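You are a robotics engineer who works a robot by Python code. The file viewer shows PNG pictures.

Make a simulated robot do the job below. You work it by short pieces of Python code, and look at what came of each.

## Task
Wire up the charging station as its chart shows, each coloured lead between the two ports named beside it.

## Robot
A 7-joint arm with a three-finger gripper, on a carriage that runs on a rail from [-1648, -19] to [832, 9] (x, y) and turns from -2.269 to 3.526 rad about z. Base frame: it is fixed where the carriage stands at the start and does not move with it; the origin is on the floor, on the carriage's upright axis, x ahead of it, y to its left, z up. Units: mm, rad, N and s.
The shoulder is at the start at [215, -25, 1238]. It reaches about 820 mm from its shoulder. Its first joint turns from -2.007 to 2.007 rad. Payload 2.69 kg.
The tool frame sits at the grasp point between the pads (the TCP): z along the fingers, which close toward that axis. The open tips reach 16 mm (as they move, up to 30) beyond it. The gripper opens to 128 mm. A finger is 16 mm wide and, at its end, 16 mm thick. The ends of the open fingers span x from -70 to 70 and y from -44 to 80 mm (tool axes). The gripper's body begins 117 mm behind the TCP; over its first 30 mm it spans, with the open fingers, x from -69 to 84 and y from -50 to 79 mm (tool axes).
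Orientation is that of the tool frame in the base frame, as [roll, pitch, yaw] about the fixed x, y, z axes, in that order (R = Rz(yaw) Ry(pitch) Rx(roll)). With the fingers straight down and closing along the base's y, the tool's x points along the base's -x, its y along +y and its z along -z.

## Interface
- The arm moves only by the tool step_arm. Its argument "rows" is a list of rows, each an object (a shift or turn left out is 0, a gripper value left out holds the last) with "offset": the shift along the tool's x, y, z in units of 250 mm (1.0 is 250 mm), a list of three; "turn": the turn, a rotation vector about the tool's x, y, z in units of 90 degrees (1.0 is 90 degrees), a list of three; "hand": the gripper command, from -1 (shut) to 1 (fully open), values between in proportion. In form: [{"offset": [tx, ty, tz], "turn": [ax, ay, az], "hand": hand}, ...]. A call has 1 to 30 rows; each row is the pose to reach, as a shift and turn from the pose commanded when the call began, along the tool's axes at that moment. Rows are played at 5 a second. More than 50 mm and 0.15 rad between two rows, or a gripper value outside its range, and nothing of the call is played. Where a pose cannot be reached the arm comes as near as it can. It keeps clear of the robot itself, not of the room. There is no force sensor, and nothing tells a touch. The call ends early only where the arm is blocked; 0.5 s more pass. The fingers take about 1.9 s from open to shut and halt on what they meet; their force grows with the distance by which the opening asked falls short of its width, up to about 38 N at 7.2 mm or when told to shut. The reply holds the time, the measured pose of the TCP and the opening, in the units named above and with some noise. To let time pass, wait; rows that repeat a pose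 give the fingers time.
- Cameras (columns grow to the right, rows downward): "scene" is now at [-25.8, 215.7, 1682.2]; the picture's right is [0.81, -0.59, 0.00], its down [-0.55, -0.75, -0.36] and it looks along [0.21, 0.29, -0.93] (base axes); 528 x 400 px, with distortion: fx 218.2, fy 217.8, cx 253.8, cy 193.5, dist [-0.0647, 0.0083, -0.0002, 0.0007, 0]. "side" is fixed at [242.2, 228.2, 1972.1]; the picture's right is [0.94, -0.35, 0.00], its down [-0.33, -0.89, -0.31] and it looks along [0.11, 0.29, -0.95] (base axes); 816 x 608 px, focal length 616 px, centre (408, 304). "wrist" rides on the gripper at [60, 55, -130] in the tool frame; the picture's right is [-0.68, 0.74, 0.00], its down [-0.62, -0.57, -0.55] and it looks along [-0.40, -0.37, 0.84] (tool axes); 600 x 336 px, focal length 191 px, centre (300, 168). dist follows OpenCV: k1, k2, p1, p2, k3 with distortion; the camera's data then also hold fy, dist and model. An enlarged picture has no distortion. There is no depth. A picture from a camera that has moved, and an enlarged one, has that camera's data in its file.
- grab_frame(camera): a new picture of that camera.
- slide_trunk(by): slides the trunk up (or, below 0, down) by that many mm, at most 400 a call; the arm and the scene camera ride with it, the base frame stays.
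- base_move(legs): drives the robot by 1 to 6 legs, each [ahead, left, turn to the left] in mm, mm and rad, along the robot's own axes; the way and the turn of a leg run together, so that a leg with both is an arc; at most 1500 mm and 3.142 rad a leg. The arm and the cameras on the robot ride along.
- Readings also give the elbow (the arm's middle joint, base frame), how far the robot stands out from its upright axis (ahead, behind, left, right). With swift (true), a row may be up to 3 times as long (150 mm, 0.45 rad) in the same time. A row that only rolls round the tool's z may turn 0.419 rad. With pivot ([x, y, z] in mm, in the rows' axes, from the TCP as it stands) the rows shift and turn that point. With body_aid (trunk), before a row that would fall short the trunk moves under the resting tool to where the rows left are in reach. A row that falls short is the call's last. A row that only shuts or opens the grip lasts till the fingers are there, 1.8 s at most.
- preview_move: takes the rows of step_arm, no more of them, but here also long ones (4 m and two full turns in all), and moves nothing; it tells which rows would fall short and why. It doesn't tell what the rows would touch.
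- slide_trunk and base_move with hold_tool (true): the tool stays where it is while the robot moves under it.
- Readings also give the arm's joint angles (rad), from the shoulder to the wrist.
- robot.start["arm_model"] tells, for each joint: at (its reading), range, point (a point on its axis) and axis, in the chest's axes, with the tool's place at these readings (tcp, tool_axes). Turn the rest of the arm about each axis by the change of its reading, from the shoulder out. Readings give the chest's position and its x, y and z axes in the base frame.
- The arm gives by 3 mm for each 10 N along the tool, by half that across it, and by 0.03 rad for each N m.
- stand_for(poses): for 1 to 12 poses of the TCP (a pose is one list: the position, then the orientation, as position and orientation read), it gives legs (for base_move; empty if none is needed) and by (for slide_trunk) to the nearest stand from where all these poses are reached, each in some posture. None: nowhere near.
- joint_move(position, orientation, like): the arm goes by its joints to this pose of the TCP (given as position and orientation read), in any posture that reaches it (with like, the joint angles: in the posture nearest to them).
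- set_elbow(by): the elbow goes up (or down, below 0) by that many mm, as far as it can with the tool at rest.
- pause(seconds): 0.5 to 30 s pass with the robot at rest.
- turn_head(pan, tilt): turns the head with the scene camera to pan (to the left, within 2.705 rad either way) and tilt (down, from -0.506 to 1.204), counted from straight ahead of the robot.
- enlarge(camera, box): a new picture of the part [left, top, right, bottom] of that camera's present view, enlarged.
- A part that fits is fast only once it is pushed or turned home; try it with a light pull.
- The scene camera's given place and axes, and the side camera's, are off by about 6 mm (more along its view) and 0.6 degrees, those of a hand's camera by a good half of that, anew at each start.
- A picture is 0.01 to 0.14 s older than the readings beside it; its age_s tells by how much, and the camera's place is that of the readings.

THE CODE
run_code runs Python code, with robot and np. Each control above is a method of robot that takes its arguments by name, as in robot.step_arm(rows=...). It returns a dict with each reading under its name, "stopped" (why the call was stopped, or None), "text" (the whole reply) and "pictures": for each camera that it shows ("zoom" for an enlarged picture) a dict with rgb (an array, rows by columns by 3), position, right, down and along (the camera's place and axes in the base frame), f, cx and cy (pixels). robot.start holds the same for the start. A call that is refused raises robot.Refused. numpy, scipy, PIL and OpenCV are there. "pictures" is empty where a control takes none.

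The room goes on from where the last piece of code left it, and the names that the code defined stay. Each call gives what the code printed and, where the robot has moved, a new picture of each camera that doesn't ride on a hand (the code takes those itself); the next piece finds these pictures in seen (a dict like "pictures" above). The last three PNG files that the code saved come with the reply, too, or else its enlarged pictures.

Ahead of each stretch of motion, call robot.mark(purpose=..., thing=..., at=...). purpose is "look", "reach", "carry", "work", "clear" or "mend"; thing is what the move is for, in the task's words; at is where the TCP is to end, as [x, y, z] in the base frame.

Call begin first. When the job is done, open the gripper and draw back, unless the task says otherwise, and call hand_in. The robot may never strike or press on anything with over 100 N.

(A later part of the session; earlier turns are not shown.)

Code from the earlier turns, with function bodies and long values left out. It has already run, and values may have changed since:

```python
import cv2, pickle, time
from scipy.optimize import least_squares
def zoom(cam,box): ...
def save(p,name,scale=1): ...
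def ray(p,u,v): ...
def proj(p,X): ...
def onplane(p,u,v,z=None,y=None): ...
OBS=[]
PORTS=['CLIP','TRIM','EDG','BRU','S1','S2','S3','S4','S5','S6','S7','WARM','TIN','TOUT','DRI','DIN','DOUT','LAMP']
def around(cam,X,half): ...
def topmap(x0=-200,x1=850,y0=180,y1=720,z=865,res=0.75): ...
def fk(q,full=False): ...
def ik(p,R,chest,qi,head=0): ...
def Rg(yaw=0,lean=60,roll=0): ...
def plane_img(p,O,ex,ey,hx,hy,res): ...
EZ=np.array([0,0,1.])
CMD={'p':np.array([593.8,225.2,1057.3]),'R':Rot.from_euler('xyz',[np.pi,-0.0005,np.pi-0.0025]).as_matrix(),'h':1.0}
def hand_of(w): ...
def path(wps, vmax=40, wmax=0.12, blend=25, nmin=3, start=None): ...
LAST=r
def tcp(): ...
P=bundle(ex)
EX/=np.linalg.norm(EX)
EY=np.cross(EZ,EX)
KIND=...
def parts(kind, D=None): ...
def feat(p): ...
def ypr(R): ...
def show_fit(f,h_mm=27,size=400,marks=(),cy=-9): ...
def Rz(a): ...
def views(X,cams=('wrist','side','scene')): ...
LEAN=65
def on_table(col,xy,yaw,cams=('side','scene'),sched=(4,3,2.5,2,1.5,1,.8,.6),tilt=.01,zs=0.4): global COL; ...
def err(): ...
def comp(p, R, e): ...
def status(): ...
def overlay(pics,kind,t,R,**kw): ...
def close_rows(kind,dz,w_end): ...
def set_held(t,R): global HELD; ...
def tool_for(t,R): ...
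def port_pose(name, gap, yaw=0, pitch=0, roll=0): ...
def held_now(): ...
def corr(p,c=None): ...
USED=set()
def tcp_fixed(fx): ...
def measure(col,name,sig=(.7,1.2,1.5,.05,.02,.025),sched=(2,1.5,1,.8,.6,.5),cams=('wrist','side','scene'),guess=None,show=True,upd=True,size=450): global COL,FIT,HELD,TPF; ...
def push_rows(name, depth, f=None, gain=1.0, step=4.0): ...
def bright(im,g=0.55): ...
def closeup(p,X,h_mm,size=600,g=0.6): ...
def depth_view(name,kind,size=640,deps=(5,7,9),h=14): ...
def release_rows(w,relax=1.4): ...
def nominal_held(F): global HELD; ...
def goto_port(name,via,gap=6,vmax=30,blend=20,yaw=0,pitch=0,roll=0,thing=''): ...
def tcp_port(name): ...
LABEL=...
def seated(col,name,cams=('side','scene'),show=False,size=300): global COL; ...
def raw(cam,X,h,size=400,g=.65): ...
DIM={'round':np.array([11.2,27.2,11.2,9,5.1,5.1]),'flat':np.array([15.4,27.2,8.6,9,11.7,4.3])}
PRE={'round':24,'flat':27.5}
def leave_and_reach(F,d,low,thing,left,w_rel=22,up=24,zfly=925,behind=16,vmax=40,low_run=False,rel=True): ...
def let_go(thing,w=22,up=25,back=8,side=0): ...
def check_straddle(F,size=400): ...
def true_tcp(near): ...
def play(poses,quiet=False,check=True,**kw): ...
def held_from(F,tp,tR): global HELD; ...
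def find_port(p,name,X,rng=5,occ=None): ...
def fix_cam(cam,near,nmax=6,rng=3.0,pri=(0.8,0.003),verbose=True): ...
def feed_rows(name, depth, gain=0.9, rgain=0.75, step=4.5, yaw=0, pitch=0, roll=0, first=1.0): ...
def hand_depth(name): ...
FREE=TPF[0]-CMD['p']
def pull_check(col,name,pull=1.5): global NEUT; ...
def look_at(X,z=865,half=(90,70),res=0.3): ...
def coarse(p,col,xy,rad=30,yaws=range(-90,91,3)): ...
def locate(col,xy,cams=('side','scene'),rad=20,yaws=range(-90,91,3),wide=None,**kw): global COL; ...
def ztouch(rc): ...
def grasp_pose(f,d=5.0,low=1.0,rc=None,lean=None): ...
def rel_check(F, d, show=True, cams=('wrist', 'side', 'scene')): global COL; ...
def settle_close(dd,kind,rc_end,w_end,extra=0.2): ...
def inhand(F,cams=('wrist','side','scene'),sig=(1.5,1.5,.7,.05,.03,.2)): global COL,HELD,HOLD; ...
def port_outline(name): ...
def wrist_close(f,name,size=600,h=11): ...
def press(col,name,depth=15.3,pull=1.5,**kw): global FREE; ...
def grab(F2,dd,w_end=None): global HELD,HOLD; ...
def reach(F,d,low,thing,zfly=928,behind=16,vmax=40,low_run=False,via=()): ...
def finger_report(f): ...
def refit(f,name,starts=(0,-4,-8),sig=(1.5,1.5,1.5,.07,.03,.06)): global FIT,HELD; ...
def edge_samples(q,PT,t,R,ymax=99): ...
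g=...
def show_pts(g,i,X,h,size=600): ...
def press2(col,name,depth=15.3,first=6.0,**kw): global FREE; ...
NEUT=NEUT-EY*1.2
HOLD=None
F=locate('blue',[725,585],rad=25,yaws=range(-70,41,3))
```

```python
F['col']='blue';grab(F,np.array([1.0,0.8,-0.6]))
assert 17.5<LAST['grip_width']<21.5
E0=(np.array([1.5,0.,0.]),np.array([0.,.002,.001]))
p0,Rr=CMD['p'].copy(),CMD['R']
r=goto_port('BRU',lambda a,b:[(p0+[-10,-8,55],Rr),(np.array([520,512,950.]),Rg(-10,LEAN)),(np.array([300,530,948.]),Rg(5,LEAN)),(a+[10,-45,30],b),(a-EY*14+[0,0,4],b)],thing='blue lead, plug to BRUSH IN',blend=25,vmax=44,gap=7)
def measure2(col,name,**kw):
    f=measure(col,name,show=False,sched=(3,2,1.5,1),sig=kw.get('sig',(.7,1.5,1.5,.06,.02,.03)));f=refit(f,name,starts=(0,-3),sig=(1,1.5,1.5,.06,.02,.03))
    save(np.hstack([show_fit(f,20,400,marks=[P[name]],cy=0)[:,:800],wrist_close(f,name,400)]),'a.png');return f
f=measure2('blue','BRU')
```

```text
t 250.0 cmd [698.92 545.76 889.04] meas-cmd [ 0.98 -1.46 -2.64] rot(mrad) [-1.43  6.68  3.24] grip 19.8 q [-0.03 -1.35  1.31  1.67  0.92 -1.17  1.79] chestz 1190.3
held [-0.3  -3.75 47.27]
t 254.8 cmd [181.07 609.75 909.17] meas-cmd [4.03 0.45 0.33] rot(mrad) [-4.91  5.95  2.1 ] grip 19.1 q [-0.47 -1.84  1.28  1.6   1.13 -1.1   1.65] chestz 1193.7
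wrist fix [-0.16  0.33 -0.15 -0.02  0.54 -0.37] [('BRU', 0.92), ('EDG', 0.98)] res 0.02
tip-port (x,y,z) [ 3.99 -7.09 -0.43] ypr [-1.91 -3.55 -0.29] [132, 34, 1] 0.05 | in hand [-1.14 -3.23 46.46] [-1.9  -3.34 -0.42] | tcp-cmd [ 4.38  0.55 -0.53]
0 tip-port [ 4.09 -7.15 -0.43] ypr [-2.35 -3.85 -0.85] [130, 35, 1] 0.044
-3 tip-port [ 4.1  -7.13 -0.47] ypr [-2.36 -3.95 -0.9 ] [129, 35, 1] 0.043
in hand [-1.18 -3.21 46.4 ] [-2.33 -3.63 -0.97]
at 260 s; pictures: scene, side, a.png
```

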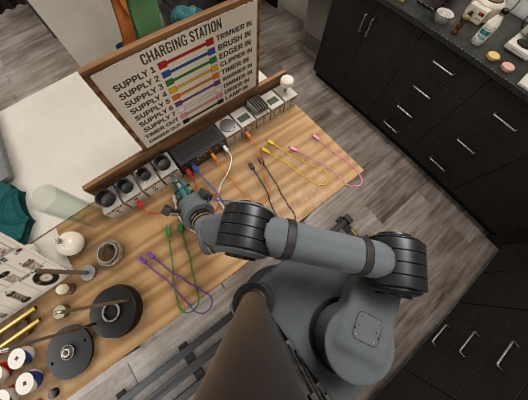

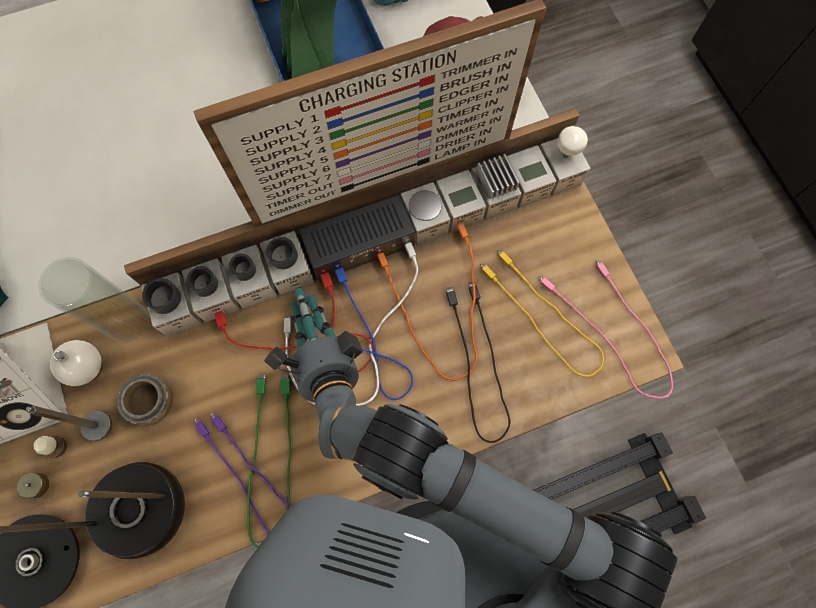

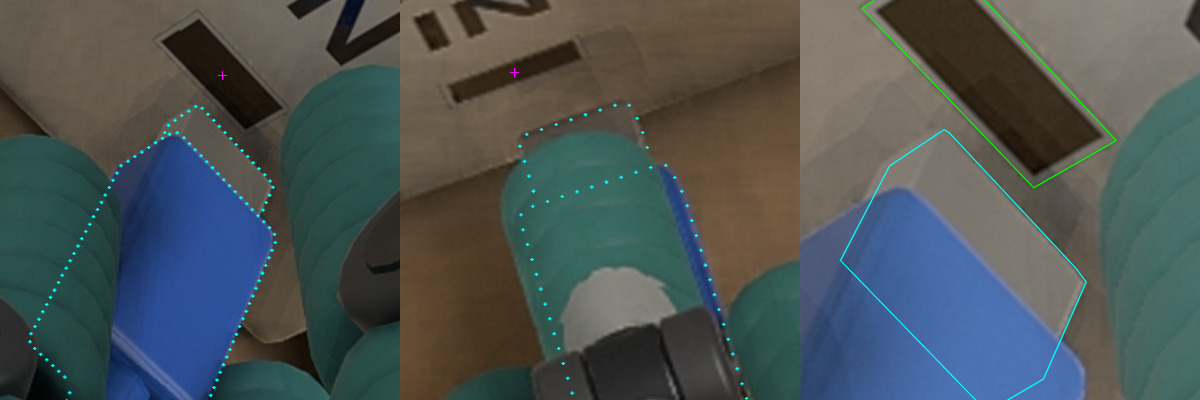

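```python
def line_up(col,name,**kw):
    pp=feed_rows(name,0,**kw)[:1];play(pp*2);return measure2(col,name)
f=line_up('blue','BRU',gain=1.0,rgain=0.8)
```

```text
t 263.6 cmd [178.8  613.18 906.9 ] meas-cmd [ 1.4  -0.08 -1.1 ] rot(mrad) [-9.01  0.74  1.67] grip 19.1 q [-0.44 -1.85  1.33  1.56  1.09 -1.16  1.71] chestz 1193.7
wrist fix [ 0.37  0.06  0.04  0.05 -0.07 -0.33] [('EDG', 0.97)] res 0.01
tip-port (x,y,z) [-1.67 -3.29 -0.08] ypr [-0.08 -0.58 -0.59] [139, 36, 0] 0.04 | in hand [-1.17 -3.28 46.67] [-1.86 -3.29 -1.04] | tcp-cmd [ 2.62 -0.43 -0.36]
0 tip-port [-1.71 -3.26 -0.12] ypr [ 0.04 -0.63 -0.6 ] [132, 37, 0] 0.042
-3 tip-port [-1.7  -3.24 -0.15] ypr [ 0.02 -0.75 -0.6 ] [131, 38, 0] 0.04
in hand [-1.15 -3.3  46.74] [-1.77 -3.46 -1.04]
at 269 s; pictures: scene, side, a.png
```

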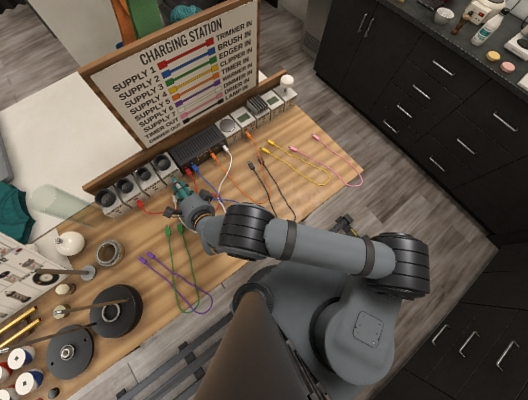

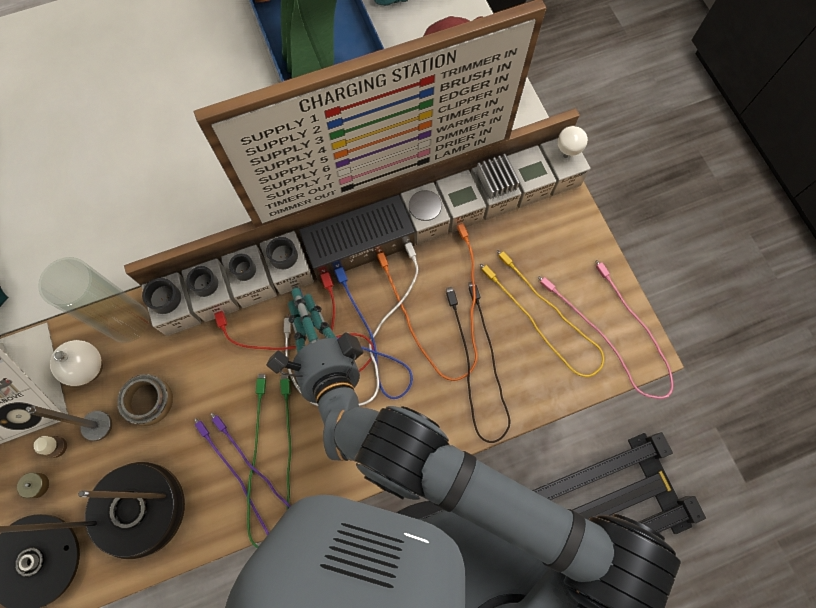

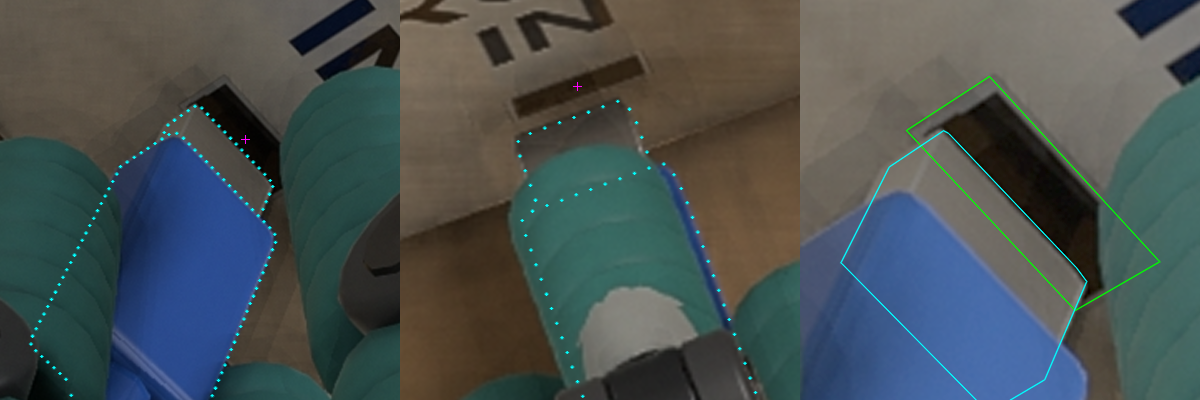

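```python
press2('blue','BRU',gain=0.95,rgain=0.0)
```

```text
t 270.6 cmd [180.33 622.43 907.04] meas-cmd [ 2.97 -2.83 -1.14] rot(mrad) [-11.97  -0.36  -2.31] grip 19.1 q [-0.46 -1.83  1.33  1.54  1.07 -1.14  1.69] chestz 1194.5
   tip by hand pose [ 0.02  3.85 -0.42] give [-0.02  2.06  0.2 ]
t 273.3 cmd [180.24 631.73 907.04] meas-cmd [ 2.06 -8.13 -0.64] rot(mrad) [-15.85  -3.51  -3.3 ] grip 19.1 q [-0.47 -1.8   1.33  1.53  1.07 -1.12  1.67] chestz 1194.5
   tip by hand pose [ 0.04  8.99 -0.45] give [-0.01  6.11 -0.03]
tcp-port [  0.14 -41.77  20.84] tcp-cmd [ 2.62 -6.49 -0.41]
tcp-port [  0.2  -41.81  20.54] tcp-cmd [ 2.6   1.09 -0.71]
   tip by hand pose [-0.04  9.24 -0.28] give [ 0.11 -1.53  0.32]
hand followed the pull by -0.25 of 1.5
at 282 s; pictures: scene, side, a.png
```

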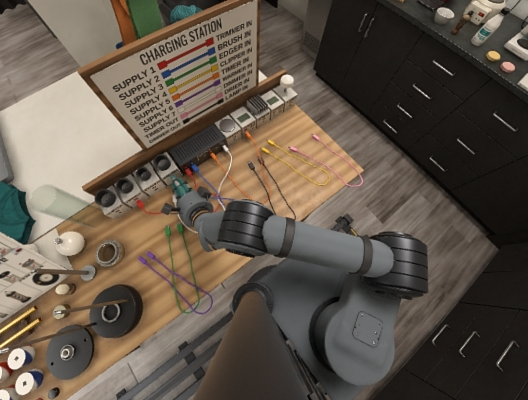

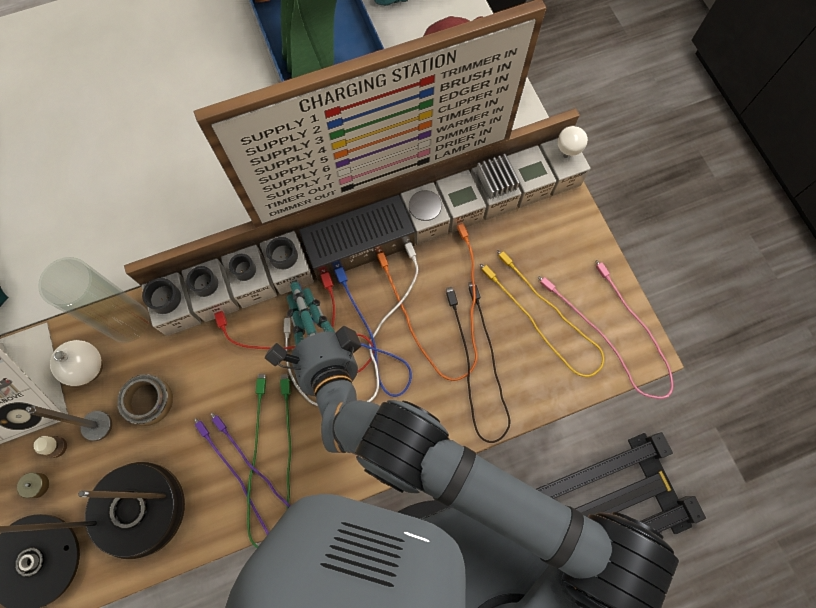

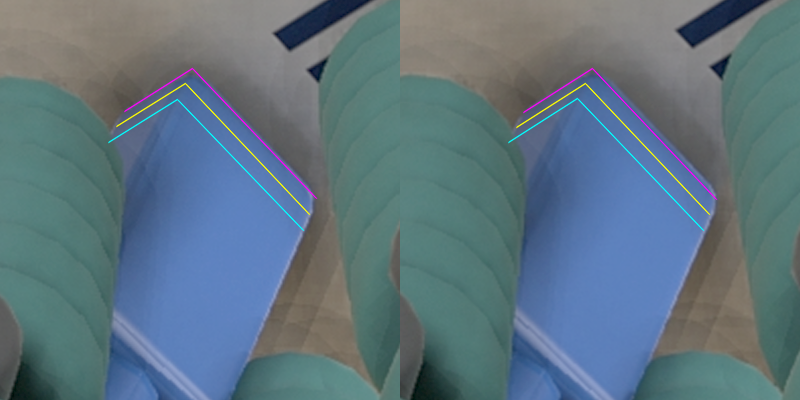

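```python
LAB={}
def hp(g): return cv2.GaussianBlur(g,(0,0),1.6)-cv2.GaussianBlur(g,(0,0),14)
def lab_img(p,X,hx,hz):
    g=np.log(plane_img(p,X,EX,EZ,hx,hz,0.2).astype(np.float32).mean(2)+12);return hp(g)
for n in PORTS:
    c=[o for o in OBS if o[1]==n and o[0]['cam']!='side']
    def quality(o):
        q=corr(o[0]);u=proj(q,np.array([P[n],P[n]+EX,P[n]+EZ,P[n]+EZ*24+EX*14,P[n]+EZ*24-EX*14]));H,W_=o[0]['rgb'].shape[:2]
        inside=((u>0)&(u<[W_,H])).all();return inside*min(np.linalg.norm(u[1]-u[0]),np.linalg.norm(u[2]-u[0]))*(feat(o[0])[1].mean()<0.02)
    o=max(c,key=quality);org,d=ray(corr(o[0]),o[2],o[3]);X=org+d*((P[n]-org)@EY)/(d@EY)
    hx=9 if n[0]=='S' else 13;LAB[n]=(lab_img(o[0],X+EZ*15,hx,8),hx);print(n,o[0]['cam'],round(quality(o),1),end='; ')
def find_label(p,n,rng=3.0,occ=None):
    T,hx=LAB[n];X=P[n]+EZ*15;g=lab_img(p,X,hx+rng,8+rng);o=feat(p)[1].copy();o[:2]=o[-2:]=1;o[:,:2]=o[:,-2:]=1
    if occ is not None:
        for V in occ: cv2.fillConvexPoly(o,cv2.convexHull(proj(corr(p),V).astype(np.int32)),1)
    o=plane_img(dict(p,rgb=(1-o)*255),X,EX,EZ,hx+rng,8+rng,0.2)<128;k=int(round(rng/0.2))
    m=~(cv2.dilate(o.astype(np.uint8),np.ones((19,19),np.uint8))[k:k+T.shape[0],k:k+T.shape[1]]>0)
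    if (T[m]**2).sum()<0.45*(T**2).sum(): return None,0,(0,0)
    sc=cv2.matchTemplate(g,T,cv2.TM_CCOEFF_NORMED,mask=m.astype(np.float32));sc[~np.isfinite(sc)]=0;j,i=np.unravel_index(sc.argmax(),sc.shape)
    if not(0<j<sc.shape[0]-1 and 0<i<sc.shape[1]-1): return None,0,(0,0)
    sub=lambda a,b,c:0.5*(a-c)/(a-2*b+c);dx=(i+sub(*sc[j,i-1:i+2]))*0.2-rng;dz=rng-(j+sub(*sc[j-1:j+2,i]))*0.2
    return proj(corr(p),X+dx*EX+dz*EZ),float(sc.max()),(dx,dz)
def fix_cam(cam,near,nmax=6,rng=3.0,pri=(0.8,0.003),verbose=True):
    b=robot.grab_frame(camera=cam)['pictures'][cam];b['cam']=cam;q=corr(b);got=[];occ=None;H,W_=b['rgb'].shape[:2];fm=feat(b)[1] if cam=='wrist' else None
    if cam=='side': nmax=2
    if HOLD: t,R=held_now();occ=[V@R.T+t for V in parts(HOLD)[:2]]
    for n in sorted(PORTS,key=lambda n:abs(P[n][0]-near[0])):
        if abs(P[n][0]-near[0])>330 or (cam=='side' and n in USED): continue
        u=proj(q,P[n]+EZ*7)
        if (P[n]-q['position'])@q['along']<20 or not(8<u[0]<W_-8 and 8<u[1]<H-8): continue
        if fm is not None and fm[max(0,int(u[1])-6):int(u[1])+7,max(0,int(u[0])-6):int(u[0])+7].min()>0 and abs(P[n][0]-near[0])>20: continue
        p=around(cam,P[n]+EZ*8,{'wrist':50,'side':68,'scene':44}[cam])
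        if n not in USED:
            uv,sc,vis,d=find_port(p,n,P[n],rng,occ)
            if sc>(0.68 if n[0]=='S' else 0.9) and max(abs(d[0]),abs(d[1]))<rng-0.15: got.append((p,n,uv,sc,P[n],0.12))
        if cam!='side':
            uv,sc,d=find_label(p,n,rng,occ)
            if sc>0.72: got.append((p,n.lower()+'*',uv,sc,P[n]+EZ*15,0.2))
        if len(got)>=nmax+2*(cam=='wrist'): break
    cen=tcp()[0] if cam=='wrist' else np.array(near)
    def res(x):
        r=[]
        for p,n,uv,sc,X,sg in got:
            q=corr(dict(p,fix=(cen,x*[1,1,1,1e-3,1e-3,1e-3])));r+=list((proj(q,X)-uv)/(q['f']/((X-q['position'])@q['along']))/sg)
        return np.r_[r,x[:3]/pri[0],x[3:]*1e-3/pri[1]]
    s=least_squares(res,np.zeros(6),loss='soft_l1',f_scale=2)
    if verbose: print(cam,'fix',s.x,[(g[1],round(g[3],2)) for g in got],'res/sigma',np.round(np.abs(s.fun[:-6]).max(),1) if got else None)
    return (cen,s.x*[1,1,1,1e-3,1e-3,1e-3]),got
print();fix_cam('wrist',P['BRU']);fix_cam('scene',P['BRU'],pri=(1.5,.0005))
let_go('blue lead, plug in BRUSH IN',w=26,up=27,back=14);HOLD=None
fix_cam('wrist',P['BRU'])
F=locate('green',[108,507],yaws=range(-40,41,3),cams=('side','scene'));F['psi']=23;save(show_fit(F,30,300),'a.png')
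```

```text
CLIP scene 1.0; TRIM scene 1.0; EDG scene 0.9; BRU wrist 3.3; S1 wrist 4.3; S2 wrist 4.1; S3 wrist 3.9; S4 wrist 2.7; S5 wrist 2.6; S6 wrist 2.6; S7 wrist 2.6; WARM wrist 2.6; TIN scene 0.9; TOUT scene 1.0; DRI scene 1.0; DIN wrist 2.5; DOUT wrist 2.4; LAMP scene 1.0; 
wrist fix [-0.19  0.22  0.47  0.11  0.83 -0.13] [('EDG', 0.97), ('edg*', 0.97)] res/sigma 0.7
scene fix [ 0.11 -0.73  1.17  0.03  0.01  0.02] [('s1*', 0.94), ('EDG', 0.99), ('edg*', 0.98), ('s2*', 0.94), ('S3', 0.78), ('s3*', 0.95)] res/sigma 0.8
wrist fix [-0.3  -1.13  0.67 -0.23  3.18  0.18] [('bru*', 0.97), ('EDG', 0.98), ('edg*', 0.97), ('trim*', 0.96)] res/sigma 0.5
green coarse 1.3 [107.  508.5] -10 fit [107.52 508.68 864.52] [-11.74   0.21  -0.26] [160, 76] 0.15
at 288 s; pictures: scene, side, a.png
```

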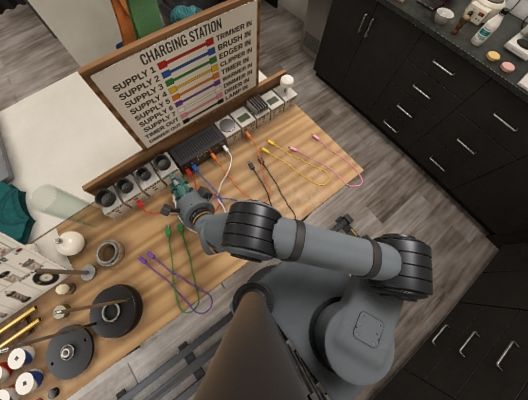

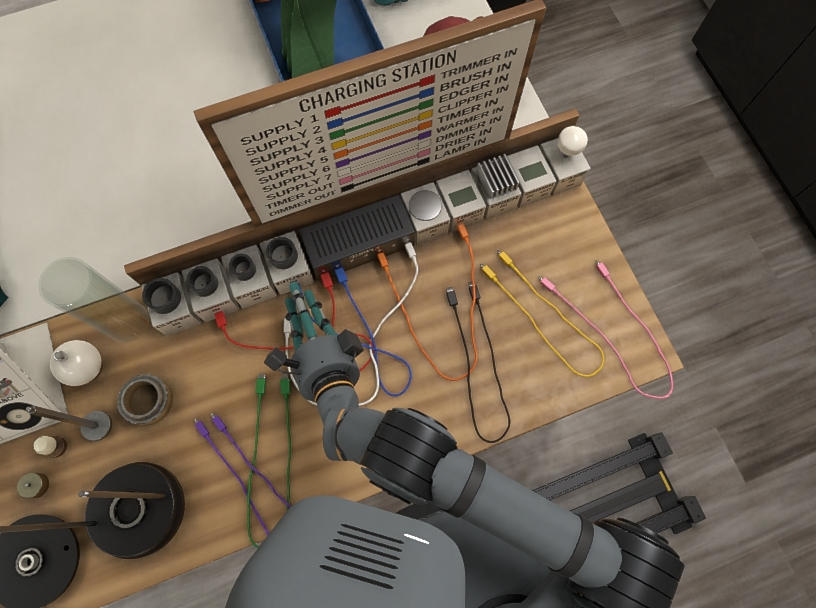

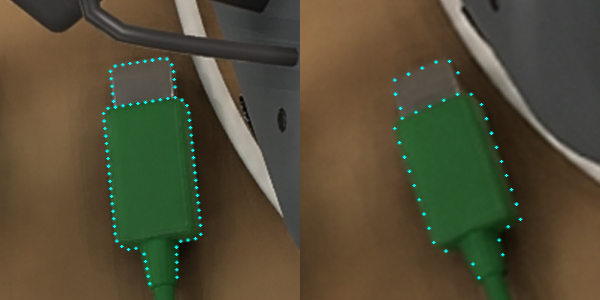

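```python
F=locate('green',[69,524],yaws=range(-40,41,3),cams=('side','scene'));F['psi']=23;PRE['flat']=29
E0=(np.array([1.8,-0.6,-0.3]),np.array([0.,.002,.002]))
r=reach(F,3.2,1.6,'green lead, first plug',zfly=930,behind=6,vmax=36);F2,dd,RC_T=rel_check(F,3.2)
```

```text
green coarse 1.32 [ 69.  524.5] -22 fit [ 68.79 524.84 864.58] [-21.12  -0.15   0.12] [160, 79] 0.14
STOPPED time: 290.6
position: [123.3, 543.1, 928.6]
orientation: [1.981, -0.006, -3.112]
grip_width: 27.1
joint angles: [-0.724, -1.864, 1.19, 1.843, 1.388, -1.299, 1.838]
elbow: [186.5, 255.8, 1266.1]
joints allow a turn about the tool's z of: [0.0, -5.585]
trunk travel left (down, up): [-812.0, 178.0]
robot x, y, heading: [239.8, 1.8, -0.005]
stands out: [801.0, 2102.0, 578.0, 218.0]
chest position: [241.4, 3.6, 1194.7]
chest axes: [[1.0, -0.0037, 0.0002], [0.0037, 1.0, 0.0001], [-0.0002, -0.0001, 1.0]]
head pan, tilt: [0.941, 1.201]
stopped in row 6: the arm was blocked; the commanded pose is now the measured one
Traceback (most recent call last):
  File "code74", line 4, in <module>
    r=reach(F,3.2,1.6,'green lead, first plug',zfly=930,behind=6,vmax=36);F2,dd,RC_T=rel_check(F,3.2)
  File "code62", line 8, in reach
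    return play(pp)
  File "code45", line 8, in play
    if r['stopped'] or 'out of reach' in r['text']: raise RuntimeError(r['text'])
                                                    ^^^^^^^^^^^^^^^^^^^^^^^^^^^^^
RuntimeError: time: 290.6
position: [123.3, 543.1, 928.6]
orientation: [1.981, -0.006, -3.112]
grip_width: 27.1
joint angles: [-0.724, -1.864, 1.19, 1.843, 1.388, -1.299, 1.838]
elbow: [186.5, 255.8, 1266.1]
joints allow a turn about the tool's z of: [0.0, -5.585]
trunk travel left (down, up): [-812.0, 178.0]
robot x, y, heading: [239.8, 1.8, -0.005]
stands out: [801.0, 2102.0, 578.0, 218.0]
chest position: [241.4, 3.6, 1194.7]
chest axes: [[1.0, -0.0037, 0.0002], [0.0037, 1.0, 0.0001], [-0.0002, -0.0001, 1.0]]
head pan, tilt: [0.941, 1.201]
stopped in row 6: the arm was blocked; the commanded pose is now the measured one
at 291 s; pictures: scene, side, 2050_zoom.png, 2052_zoom.png, 2054_zoom.png
```

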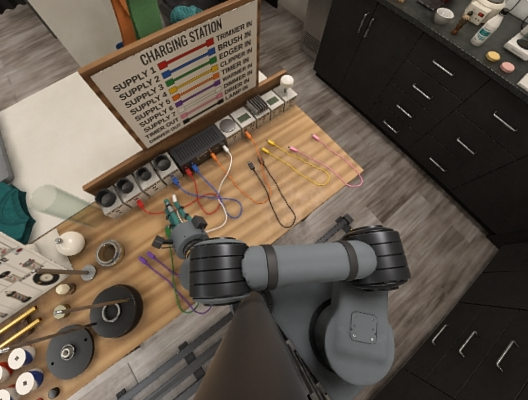

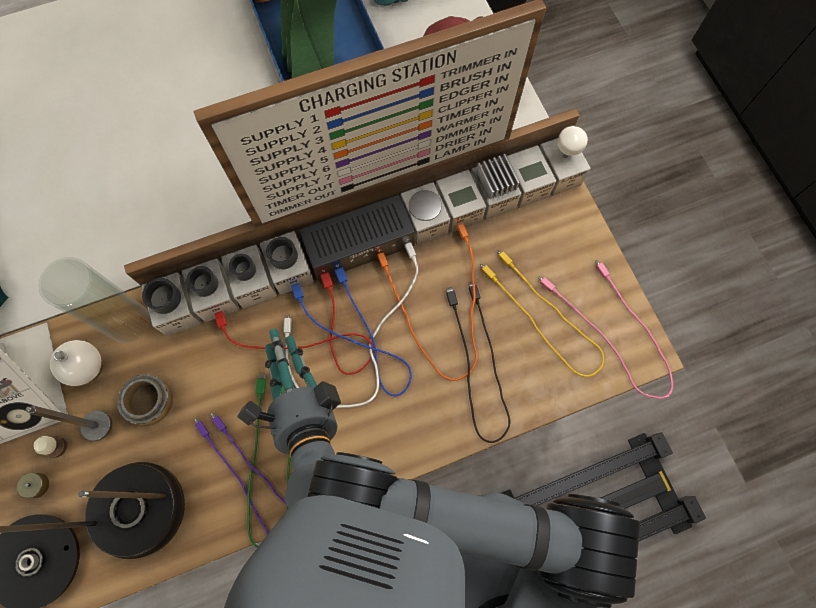

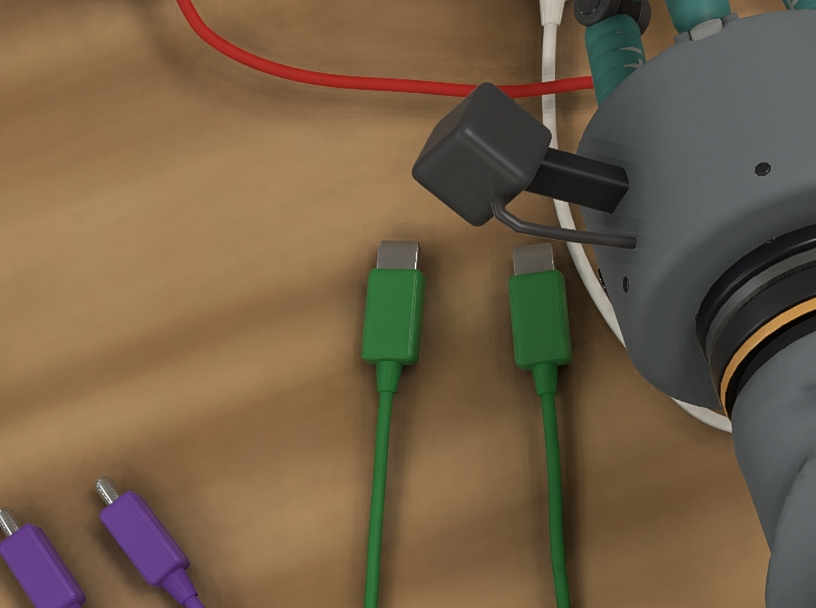

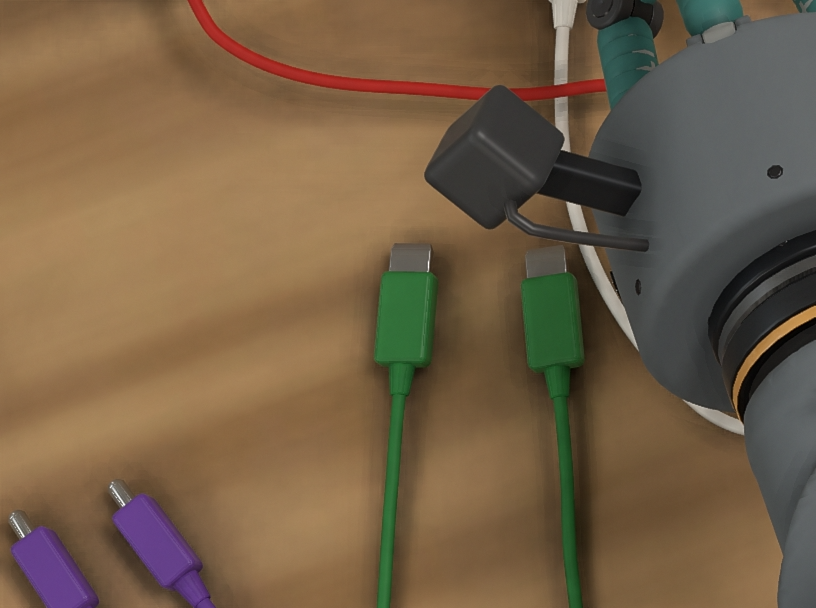

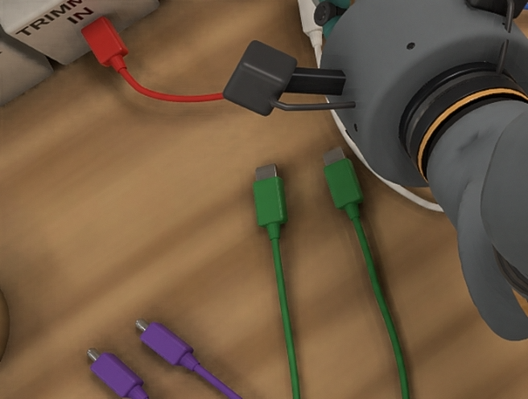

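```python
p=zoom('scene',[150,200,414,400]);save(p,'a.png',2)
p2=zoom('side',[200,380,506,608]);save(p2,'b.png')
for z in (1100,1200,1300): print(z,onplane(corr(p),(253-150)*2,(295-200)*2,z=z))
q=np.array(LAST['joint angles']) ; print(q)
chest=np.array([241.4,3.6,1194.7]);q=np.array([-0.724,-1.864,1.19,1.843,1.388,-1.299,1.838]);print((fk(q,True)[2]+chest).round())
gp,gR=grasp_pose(F,3.2,1.6,rc=22.5)
for s in np.linspace(0,1,6):
    t=np.array([123.3,543.1,928.6])*(1-s)+s*np.array([58,468,920]);q,e=ik(t,gR,chest,q);print(t,q,(fk(q,True)[2][[1,3,4,5]]+chest).round().tolist())
```

```text
1100 [ 184.99  173.55 1100.  ]
1200 [ 191.57  182.43 1200.  ]
1300 [ 198.15  191.32 1300.  ]
[-0.72 -1.86  1.19  1.84  1.39 -1.3   1.84]
[[ 301.    4. 1095.]
 [ 419.  108. 1175.]
 [ 419.  108. 1195.]
 [ 181.  255. 1269.]
 [ 144.  277. 1198.]
 [ 130.  286. 1041.]
 [ 128.  350. 1013.]]
[123.3 543.1 928.6] [-0.73 -1.85  1.17  1.86  1.37 -1.26  1.81] [[419.0, 108.0, 1175.0], [183.0, 257.0, 1275.0], [147.0, 280.0, 1204.0], [132.0, 289.0, 1047.0]]
[110.24 528.08 926.88] [-0.76 -1.88  1.18  1.86  1.44 -1.27  1.82] [[416.0, 111.0, 1175.0], [172.0, 245.0, 1273.0], [134.0, 266.0, 1203.0], [119.0, 274.0, 1045.0]]
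[ 97.18 513.06 925.16] [-0.79 -1.92  1.18  1.85  1.5  -1.28  1.82] [[412.0, 115.0, 1175.0], [160.0, 234.0, 1271.0], [121.0, 252.0, 1201.0], [105.0, 259.0, 1043.0]]
[ 84.12 498.04 923.44] [-0.82 -1.94  1.19  1.84  1.57 -1.29  1.81] [[409.0, 118.0, 1175.0], [149.0, 222.0, 1269.0], [109.0, 238.0, 1199.0], [92.0, 244.0, 1042.0]]
[ 71.06 483.02 921.72] [-0.85 -1.97  1.2   1.83  1.63 -1.29  1.81] [[404.0, 122.0, 1175.0], [139.0, 210.0, 1267.0], [97.0, 224.0, 1197.0], [79.0, 229.0, 1040.0]]
[ 58. 468. 920.] [-0.89 -1.99  1.2   1.81  1.7  -1.3   1.8 ] [[400.0, 126.0, 1175.0], [128.0, 198.0, 1265.0], [86.0, 209.0, 1195.0], [66.0, 214.0, 1038.0]]
at 291 s; pictures: a.png, b.png
```

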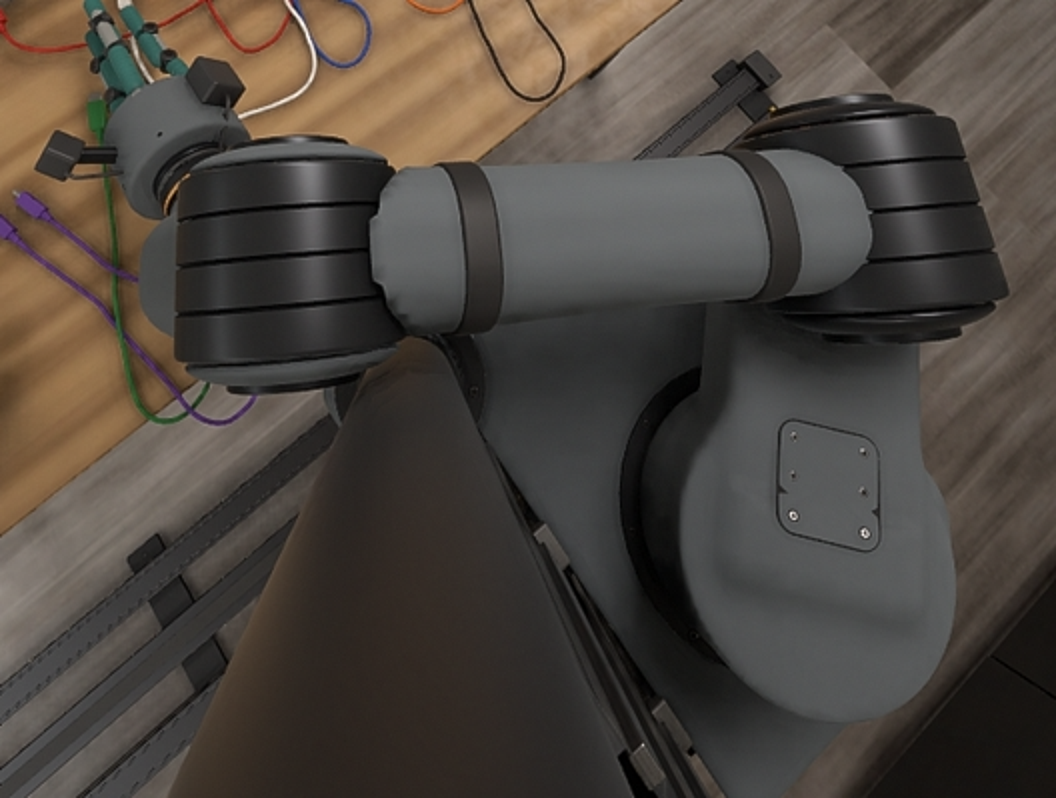

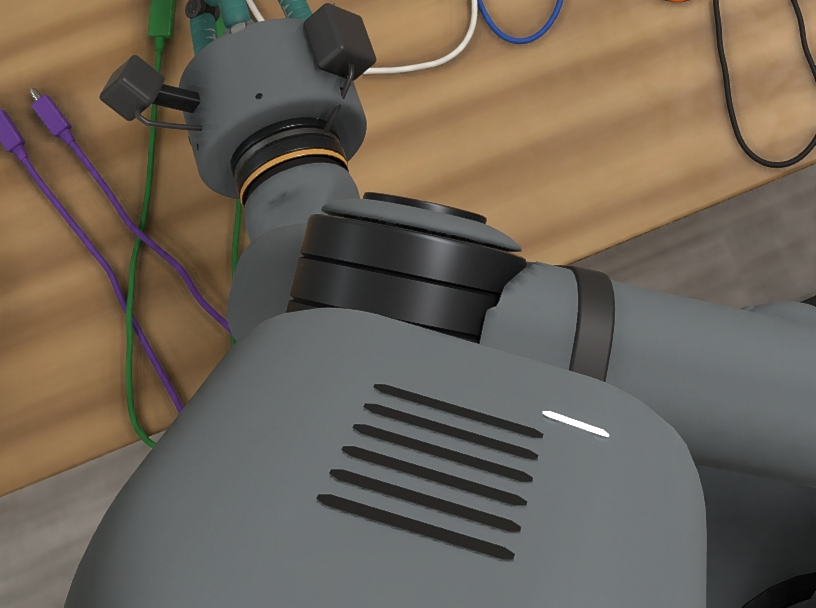

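```python
POST=np.array([-70,150.])
def post_clear(q):
    ps=fk(q,True)[2];pts=np.vstack([np.linspace(ps[2],ps[3],8),np.linspace(ps[3],ps[5],5)]);return np.linalg.norm(pts[:,:2]-POST,axis=1).min()
print('clearance figure now',post_clear(np.array([-0.724,-1.864,1.19,1.843,1.388,-1.299,1.838])),'at the block',post_clear(np.array([-0.79,-1.92,1.18,1.85,1.5,-1.28,1.82])))
rem=[([62,475,890],2),([99,468,890],-12),([90,425,892],-12),([-42,440,888],17),([-10,440,888],17),([-40,626,907],0),([108,626,907],0),([300,626,908],14),([132,570,888],-25),([450,510,889],-4),([545,535,888],19),([645,475,888],28),([745,465,888],5),([752,632,908],0),([330,520,945],0)]
for head,cx in ((1.0,300),(1.2,330),(1.4,350)):
    print('heading',head,'x',cx);Rb=Rz(np.degrees(head))
    for p,y in rem:
        q,e=ik(p,Rg(y,LEAN),np.array([cx,3,1194.]),np.array([head-0.8,-1.3,1.25,1.8,0.8,-1.2,1.9]),head);print('   ',p,y,q,round(e,1),'post',round(post_clear(q)),'wrist rel',fk(q,True)[2][5][:2].round())
```

```text
clearance figure now 91.15621112375001 at the block 65.78939890330868
heading 1.0 x 300
    [62, 475, 890] 2 [-0.25 -1.83  1.28  1.9   1.84 -1.34  1.99] 0.1 post 192 wrist rel [ 60. 311.]
    [99, 468, 890] -12 [-0.42 -1.68  1.28  1.91  2.1  -1.33  1.99] 0.1 post 192 wrist rel [ 45. 331.]
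    [90, 425, 892] -12 [-0.51 -1.74  1.27  1.93  2.23 -1.32  2.  ] 0.1 post 163 wrist rel [  4. 315.]
    [-42, 440, 888] 17 [-0.36 -1.81  1.3   1.79  1.7  -1.32  1.89] 0.1 post 175 wrist rel [ 19. 330.]
    [-10, 440, 888] 17 [-0.24 -1.92  1.29  1.86  1.66 -1.34  1.95] 0.1 post 173 wrist rel [ 36. 303.]
    [-40, 626, 907] 0 [-0.61 -1.11  1.32  1.48  1.66 -1.2   1.52] 0.1 post 247 wrist rel [127. 485.]
    [108, 626, 907] 0 [-0.13 -1.47  1.24  1.8   1.42 -1.28  1.83] 0.0 post 283 wrist rel [207. 361.]
    [300, 626, 908] 14 [ 0.51 -1.49  1.21  2.1   0.61 -1.55  2.06] 0.0 post 348 wrist rel [350. 152.]
    [132, 570, 888] -25 [-0.48 -1.28  1.31  1.72  2.06 -1.35  1.83] 0.1 post 250 wrist rel [135. 414.]
    [450, 510, 889] -4 [ 1.03 -1.87  1.32  2.28  0.92 -1.9   2.33] 0.1 post 347 wrist rel [285.  26.]
    [545, 535, 888] 19 [ 0.94 -0.98  1.28  2.07 -0.36 -1.52  1.84] 0.1 post 355 wrist rel [ 423. -118.]
    [645, 475, 888] 28 [ 1.07 -0.72  1.31  1.73 -1.09 -1.32  2.05] 0.1 post 353 wrist rel [ 459. -256.]
    [745, 465, 888] 5 [ 1.13 -0.71  1.3   1.8  -0.74 -1.31  1.98] 0.1 post 352 wrist rel [ 428. -280.]
    [752, 632, 908] 0 [ 0.79 -0.63  1.31  1.51 -0.6  -1.06  2.14] 0.2 post 355 wrist rel [ 560. -177.]
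    [330, 520, 945] 0 [ 0.72 -2.03  1.09  2.38  1.17 -1.66  2.29] 0.1 post 306 wrist rel [238. 117.]
heading 1.2 x 330
    [62, 475, 890] 2 [-0.13 -1.78  1.28  1.87  1.88 -1.34  1.96] 0.1 post 227 wrist rel [110. 321.]
    [99, 468, 890] -12 [-0.29 -1.64  1.28  1.87  2.14 -1.34  1.96] 0.1 post 226 wrist rel [ 99. 343.]
    [90, 425, 892] -12 [-0.38 -1.69  1.28  1.89  2.27 -1.33  1.97] 0.1 post 199 wrist rel [ 56. 336.]
    [-42, 440, 888] 17 [-0.24 -1.76  1.3   1.75  1.73 -1.32  1.85] 0.1 post 212 wrist rel [ 73. 348.]
    [-10, 440, 888] 17 [-0.12 -1.87  1.3   1.82  1.7  -1.33  1.92] 0.1 post 209 wrist rel [ 85. 318.]
    [-40, 626, 907] 0 [-0.48 -1.07  1.33  1.43  1.7  -1.2   1.49] 0.1 post 272 wrist rel [210. 479.]
    [108, 626, 907] 0 [ 0.01 -1.45  1.25  1.78  1.47 -1.27  1.81] 0.1 post 305 wrist rel [264. 341.]
    [300, 626, 908] 14 [ 0.69 -1.54  1.21  2.1   0.68 -1.55  2.07] 0.0 post 354 wrist rel [363. 107.]
    [132, 570, 888] -25 [-0.34 -1.25  1.32  1.68  2.1  -1.36  1.8 ] 0.1 post 278 wrist rel [204. 407.]
    [450, 510, 889] -4 [ 1.22 -1.95  1.32  2.28  0.99 -1.89  2.36] 0.1 post 345 wrist rel [274.  -3.]
    [545, 535, 888] 19 [ 1.14 -1.03  1.29  2.13 -0.28 -1.59  1.84] 0.1 post 352 wrist rel [ 380. -171.]
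    [645, 475, 888] 28 [ 1.29 -0.76  1.3   1.82 -1.02 -1.33  1.98] 0.1 post 347 wrist rel [ 388. -315.]
    [745, 465, 888] 5 [ 1.35 -0.75  1.29  1.88 -0.67 -1.35  1.93] 0.1 post 345 wrist rel [ 353. -331.]
    [752, 632, 908] 0 [ 1.01 -0.68  1.28  1.59 -0.51 -1.1   2.08] 0.1 post 354 wrist rel [ 503. -257.]
    [330, 520, 945] 0 [ 0.87 -2.07  1.09  2.37  1.24 -1.63  2.3 ] 0.1 post 314 wrist rel [245.  95.]
heading 1.4 x 350
    [62, 475, 890] 2 [ 0.04 -1.76  1.29  1.85  1.9  -1.34  1.94] 0.1 post 260 wrist rel [168. 312.]
    [99, 468, 890] -12 [-0.12 -1.62  1.29  1.85  2.16 -1.34  1.94] 0.1 post 260 wrist rel [162. 336.]
    [90, 425, 892] -12 [-0.21 -1.66  1.28  1.87  2.29 -1.34  1.95] 0.1 post 236 wrist rel [118. 338.]
    [-42, 440, 888] 17 [-0.07 -1.73  1.31  1.74  1.75 -1.31  1.83] 0.1 post 247 wrist rel [138. 346.]
    [-10, 440, 888] 17 [ 0.05 -1.85  1.3   1.8   1.72 -1.33  1.9 ] 0.1 post 245 wrist rel [143. 315.]
    [-40, 626, 907] 0 [-0.3  -1.05  1.33  1.41  1.72 -1.2   1.47] 0.1 post 295 wrist rel [298. 447.]
    [108, 626, 907] 0 [ 0.19 -1.44  1.25  1.77  1.49 -1.27  1.8 ] 0.1 post 326 wrist rel [323. 301.]
    [300, 626, 908] 14 [ 0.88 -1.57  1.21  2.1   0.71 -1.55  2.07] 0.0 post 355 wrist rel [373.  53.]
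    [132, 570, 888] -25 [-0.16 -1.24  1.32  1.67  2.12 -1.36  1.79] 0.1 post 302 wrist rel [277. 378.]
    [450, 510, 889] -4 [ 1.41 -1.99  1.32  2.28  1.03 -1.88  2.38] 0.1 post 340 wrist rel [264. -38.]
    [545, 535, 888] 19 [ 1.34 -1.05  1.29  2.15 -0.24 -1.62  1.83] 0.1 post 345 wrist rel [ 335. -224.]
    [645, 475, 888] 28 [ 1.49 -0.78  1.29  1.85 -0.99 -1.34  1.94] 0.1 post 338 wrist rel [ 315. -366.]
    [745, 465, 888] 5 [ 1.56 -0.77  1.29  1.91 -0.64 -1.38  1.91] 0.1 post 334 wrist rel [ 277. -375.]
    [752, 632, 908] 0 [ 1.22 -0.71  1.27  1.63 -0.47 -1.12  2.06] 0.1 post 350 wrist rel [ 438. -332.]
    [330, 520, 945] 0 [ 1.04 -2.08  1.09  2.37  1.27 -1.61  2.3 ] 0.1 post 325 wrist rel [256.  65.]
at 291 s; pictures: none, as the robot has not moved
```

```python
robot.mark(purpose='mend',thing='green lead: turn the carriage so the elbow clears the head post',at=[123,543,929])
r=robot.base_move(legs=[[0,0,1.2],[31.9,-82.0,0]],hold_tool=True);print(r['text']);LAST=r
if not r['stopped']: r=robot.turn_head(pan=0.1,tilt=1.0);LAST=r;print(r['position'],r['orientation'],r['head pan, tilt'])
```

```text
time: 302.8
position: [117.9, 541.5, 928.5]
orientation: [1.982, -0.004, -3.104]
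grip_width: 27.1
joint angles: [-0.024, -1.644, 1.164, 2.093, 1.613, -1.415, 2.098]
elbow: [135.9, 281.5, 1278.3]
trunk travel left (down, up): [-813.0, 177.0]
robot x, y, heading: [328.4, 4.0, 1.193]
stands out: [462.0, 937.0, 2072.0, 707.0]
chest position: [329.1, 3.9, 1196.6]
chest axes: [[0.3662, 0.9305, -0.0001], [-0.9305, 0.3662, -0.0003], [-0.0002, 0.0002, 1.0]]
head pan, tilt: [0.941, 1.201]
[118.3, 541.4, 928.7] [1.982, -0.004, -3.104] [0.101, 1.0]
at 304 s; pictures: scene, side
```

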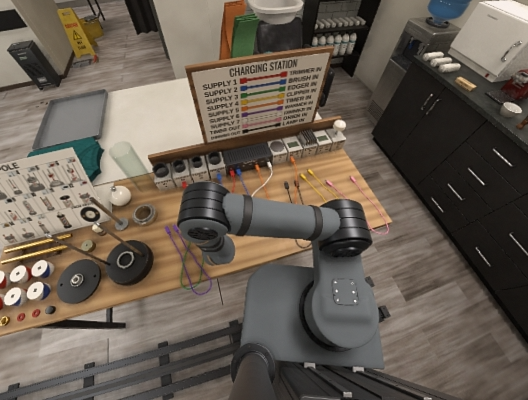

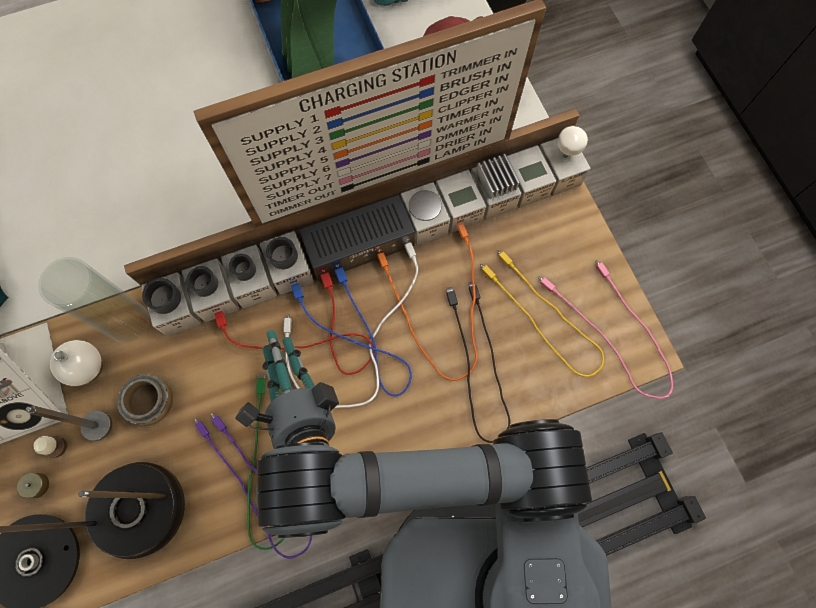

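```python
fx,g=fix_cam('wrist',np.array([120,600,886.]),rng=4.5,pri=(2,0.005));tp,tR=tcp_fixed(fx);print(tp,tcp()[0],ypr(tR@Rg(0,LEAN).T))
fix_cam('scene',P['TIN'],rng=5,pri=(3,.003))
CMD['p'],CMD['R'],CMD['h']=tp,tR,hand_of(27.1);E0=(np.zeros(3),np.zeros(3))
_play2=play
def play(poses,quiet=False,**kw):
    if np.linalg.norm(poses[-1][0]-CMD['p'])>25:
        q=np.array(LAST['joint angles']);ch=np.array(LAST['chest position']);m=1e9
        for p,R,h in poses: q,e=ik(p,R,ch,q,1.196);m=min(m,post_clear(q))
        if m<140: raise RuntimeError('not played: elbow would come within %.0f mm of the post'%m)
    return _play2(poses,quiet,**kw)
CAMS=('wrist','side')
r=reach(F,3.2,1.8,'green lead, first plug',zfly=928,behind=2,vmax=30);F2,dd,RC_T=rel_check(F,3.2,cams=CAMS)
```

```text
wrist fix [ 0.32  0.27  0.81 -0.15  3.94  0.11] [('EDG', 0.98), ('edg*', 0.97), ('bru*', 0.91), ('trim*', 0.97), ('s1*', 0.95), ('s2*', 0.94), ('s3*', 0.98), ('s4*', 0.96)] res/sigma 1.0
[119.27 541.95 930.21] [118.95 541.68 929.39] [2.25 1.41 0.33]
scene fix [ 0.64 -0.11 -0.65 -0.1  -0.71 -1.12] [('tin*', 0.97), ('TOUT', 0.99), ('tout*', 0.96), ('WARM', 0.99), ('warm*', 0.97), ('DRI', 0.99), ('dri*', 0.99)] res/sigma 2.1
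t 306.5 cmd [ 61.3  482.52 891.29] meas-cmd [-1.3  -0.92 -0.79] rot(mrad) [ 1.1   1.04 -1.13] grip 28.4 q [-0.24 -1.66  1.28  1.93  1.84 -1.35  2.03] chestz 1196.6
plug [ 69.47 525.01 864.58] moved [0.68 0.17 0.  ] -21.3 [192] 0.09 | shift wanted [ 0.97 -0.15 -2.5 ] hand yaw err -0.2 | tcp-cmd [-0.44  0.35  0.57]
at 306 s; pictures: scene, side, a.png
```

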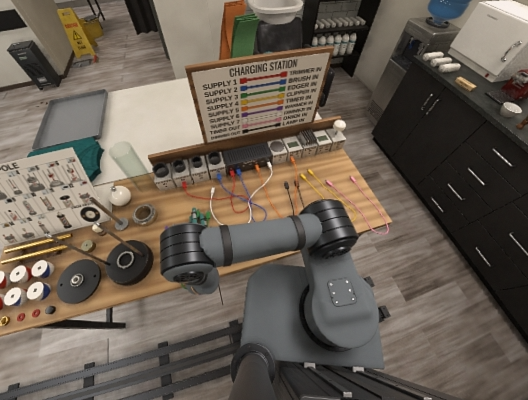

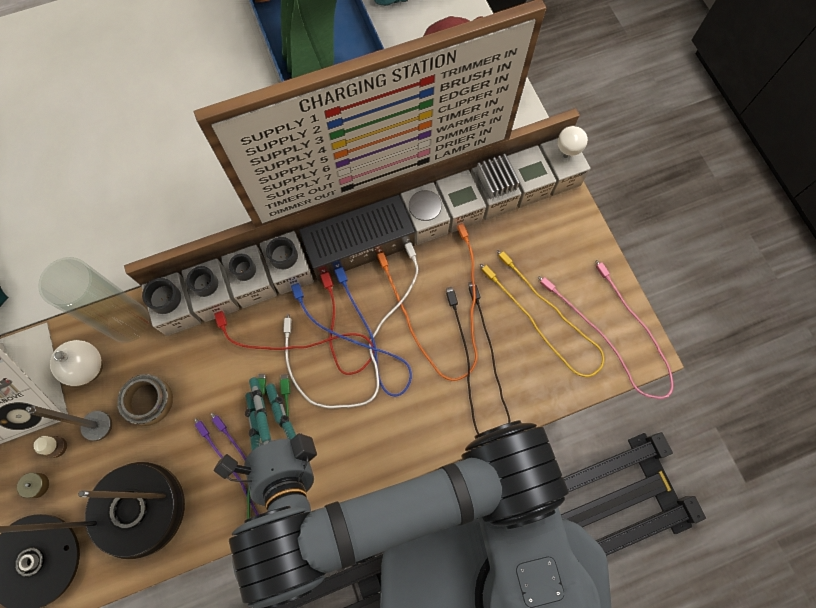

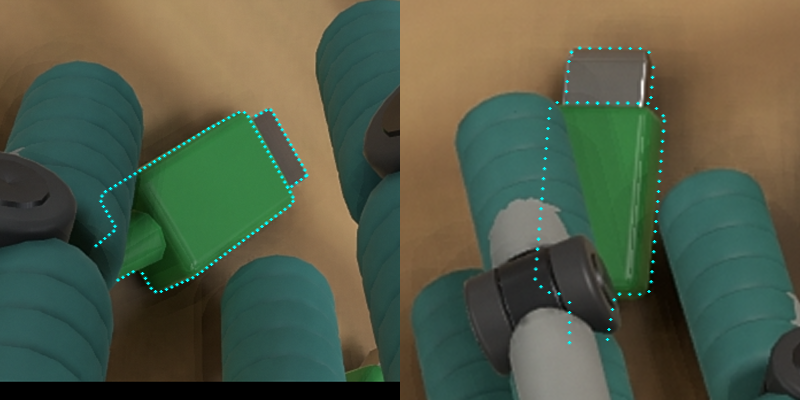

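```python
grab(F2,np.array([0.5,-0.2,-2.1]),w_end=13)
assert 18.5<LAST['grip_width']<23
HELD=(np.array([-6.6,-2.0,50.6]),Rg(0,LEAN).T@Rz(-14))
def goto_port(name,via,gap=6,vmax=30,blend=20,yaw=0,pitch=0,roll=0,thing=''):
    gp,gR=tool_for(*port_pose(name,gap,yaw,pitch,roll));a,b=comp(gp,gR,E0);h=CMD['h']
    robot.mark(purpose='carry',thing=thing,at=gp.tolist())
    w=[(p,b if R is None else R,h) for p,R in via(a,b)];pp=path(w+[(a,b,h)],vmax=vmax,blend=blend)
    pp[-1:]=[(a+(pp[-2][0]-a)*s,b,h) for s in (0.35,0.08,0)]   # ease in slowly so the arm stands still at the end
    return play(pp)
E0=(np.array([-.5,0,0.]),np.zeros(3));p0,Rr=CMD['p'].copy(),CMD['R']
r=goto_port('S3',lambda a,b:[(p0+[6,10,55],Rr),(a+[-30,-55,38],b),(a-EY*16+[2,0,6],b)],thing='green lead, plug to SUPPLY 3',blend=22,vmax=38,gap=8)
def measure2(col,name,cams=None,slant=False):
    f=measure(col,name,show=False,sched=(3.5,3,2,1.5,1),cams=cams or CAMS,sig=(2,2,2,.05,.02,.12) if slant else (.7,1.5,1.5,.06,.02,.03));f=refit(f,name,starts=(0,-3),sig=(1,1.5,1.5,.06,.015,.04))
    save(np.hstack([show_fit(f,20,400,marks=[P[name]],cy=0)[:,:800],wrist_close(f,name,400)]),'a.png');return f
f=measure2('green','S3',slant=True);finger_report(f)
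```

```text
t 307.3 cmd [ 61.8  482.32 887.46] meas-cmd [-0.9  -0.42 -0.06] rot(mrad) [ 3.09  1.1  -0.13] grip 20.2 q [-0.24 -1.67  1.29  1.92  1.84 -1.35  2.04] chestz 1195.4
held [-9.51 -3.79 48.19]
Traceback (most recent call last):
  File "code79", line 12, in <module>
    r=goto_port('S3',lambda a,b:[(p0+[6,10,55],Rr),(a+[-30,-55,38],b),(a-EY*16+[2,0,6],b)],thing='green lead, plug to SUPPLY 3',blend=22,vmax=38,gap=8)
  File "code79", line 10, in goto_port
    return play(pp)
  File "code78", line 11, in play
    return _play2(poses,quiet,**kw)
  File "code45", line 6, in play
    if 'every row is in reach' not in t: raise RuntimeError('not played: '+t)
                                         ^^^^^^^^^^^^^^^^^^^^^^^^^^^^^^^^^^^^
RuntimeError: not played: would fall short: row 6, 7, 8, 9, 10, 11, 12, 13, 14, 15 (row 6: the arm would meet the robot's body; short by 27.0 mm and 0.035 rad; another posture of the arm reaches the last pose; with body_aid the robot looks for a place from which the rows are in reach)
at 308 s; pictures: scene, side
```

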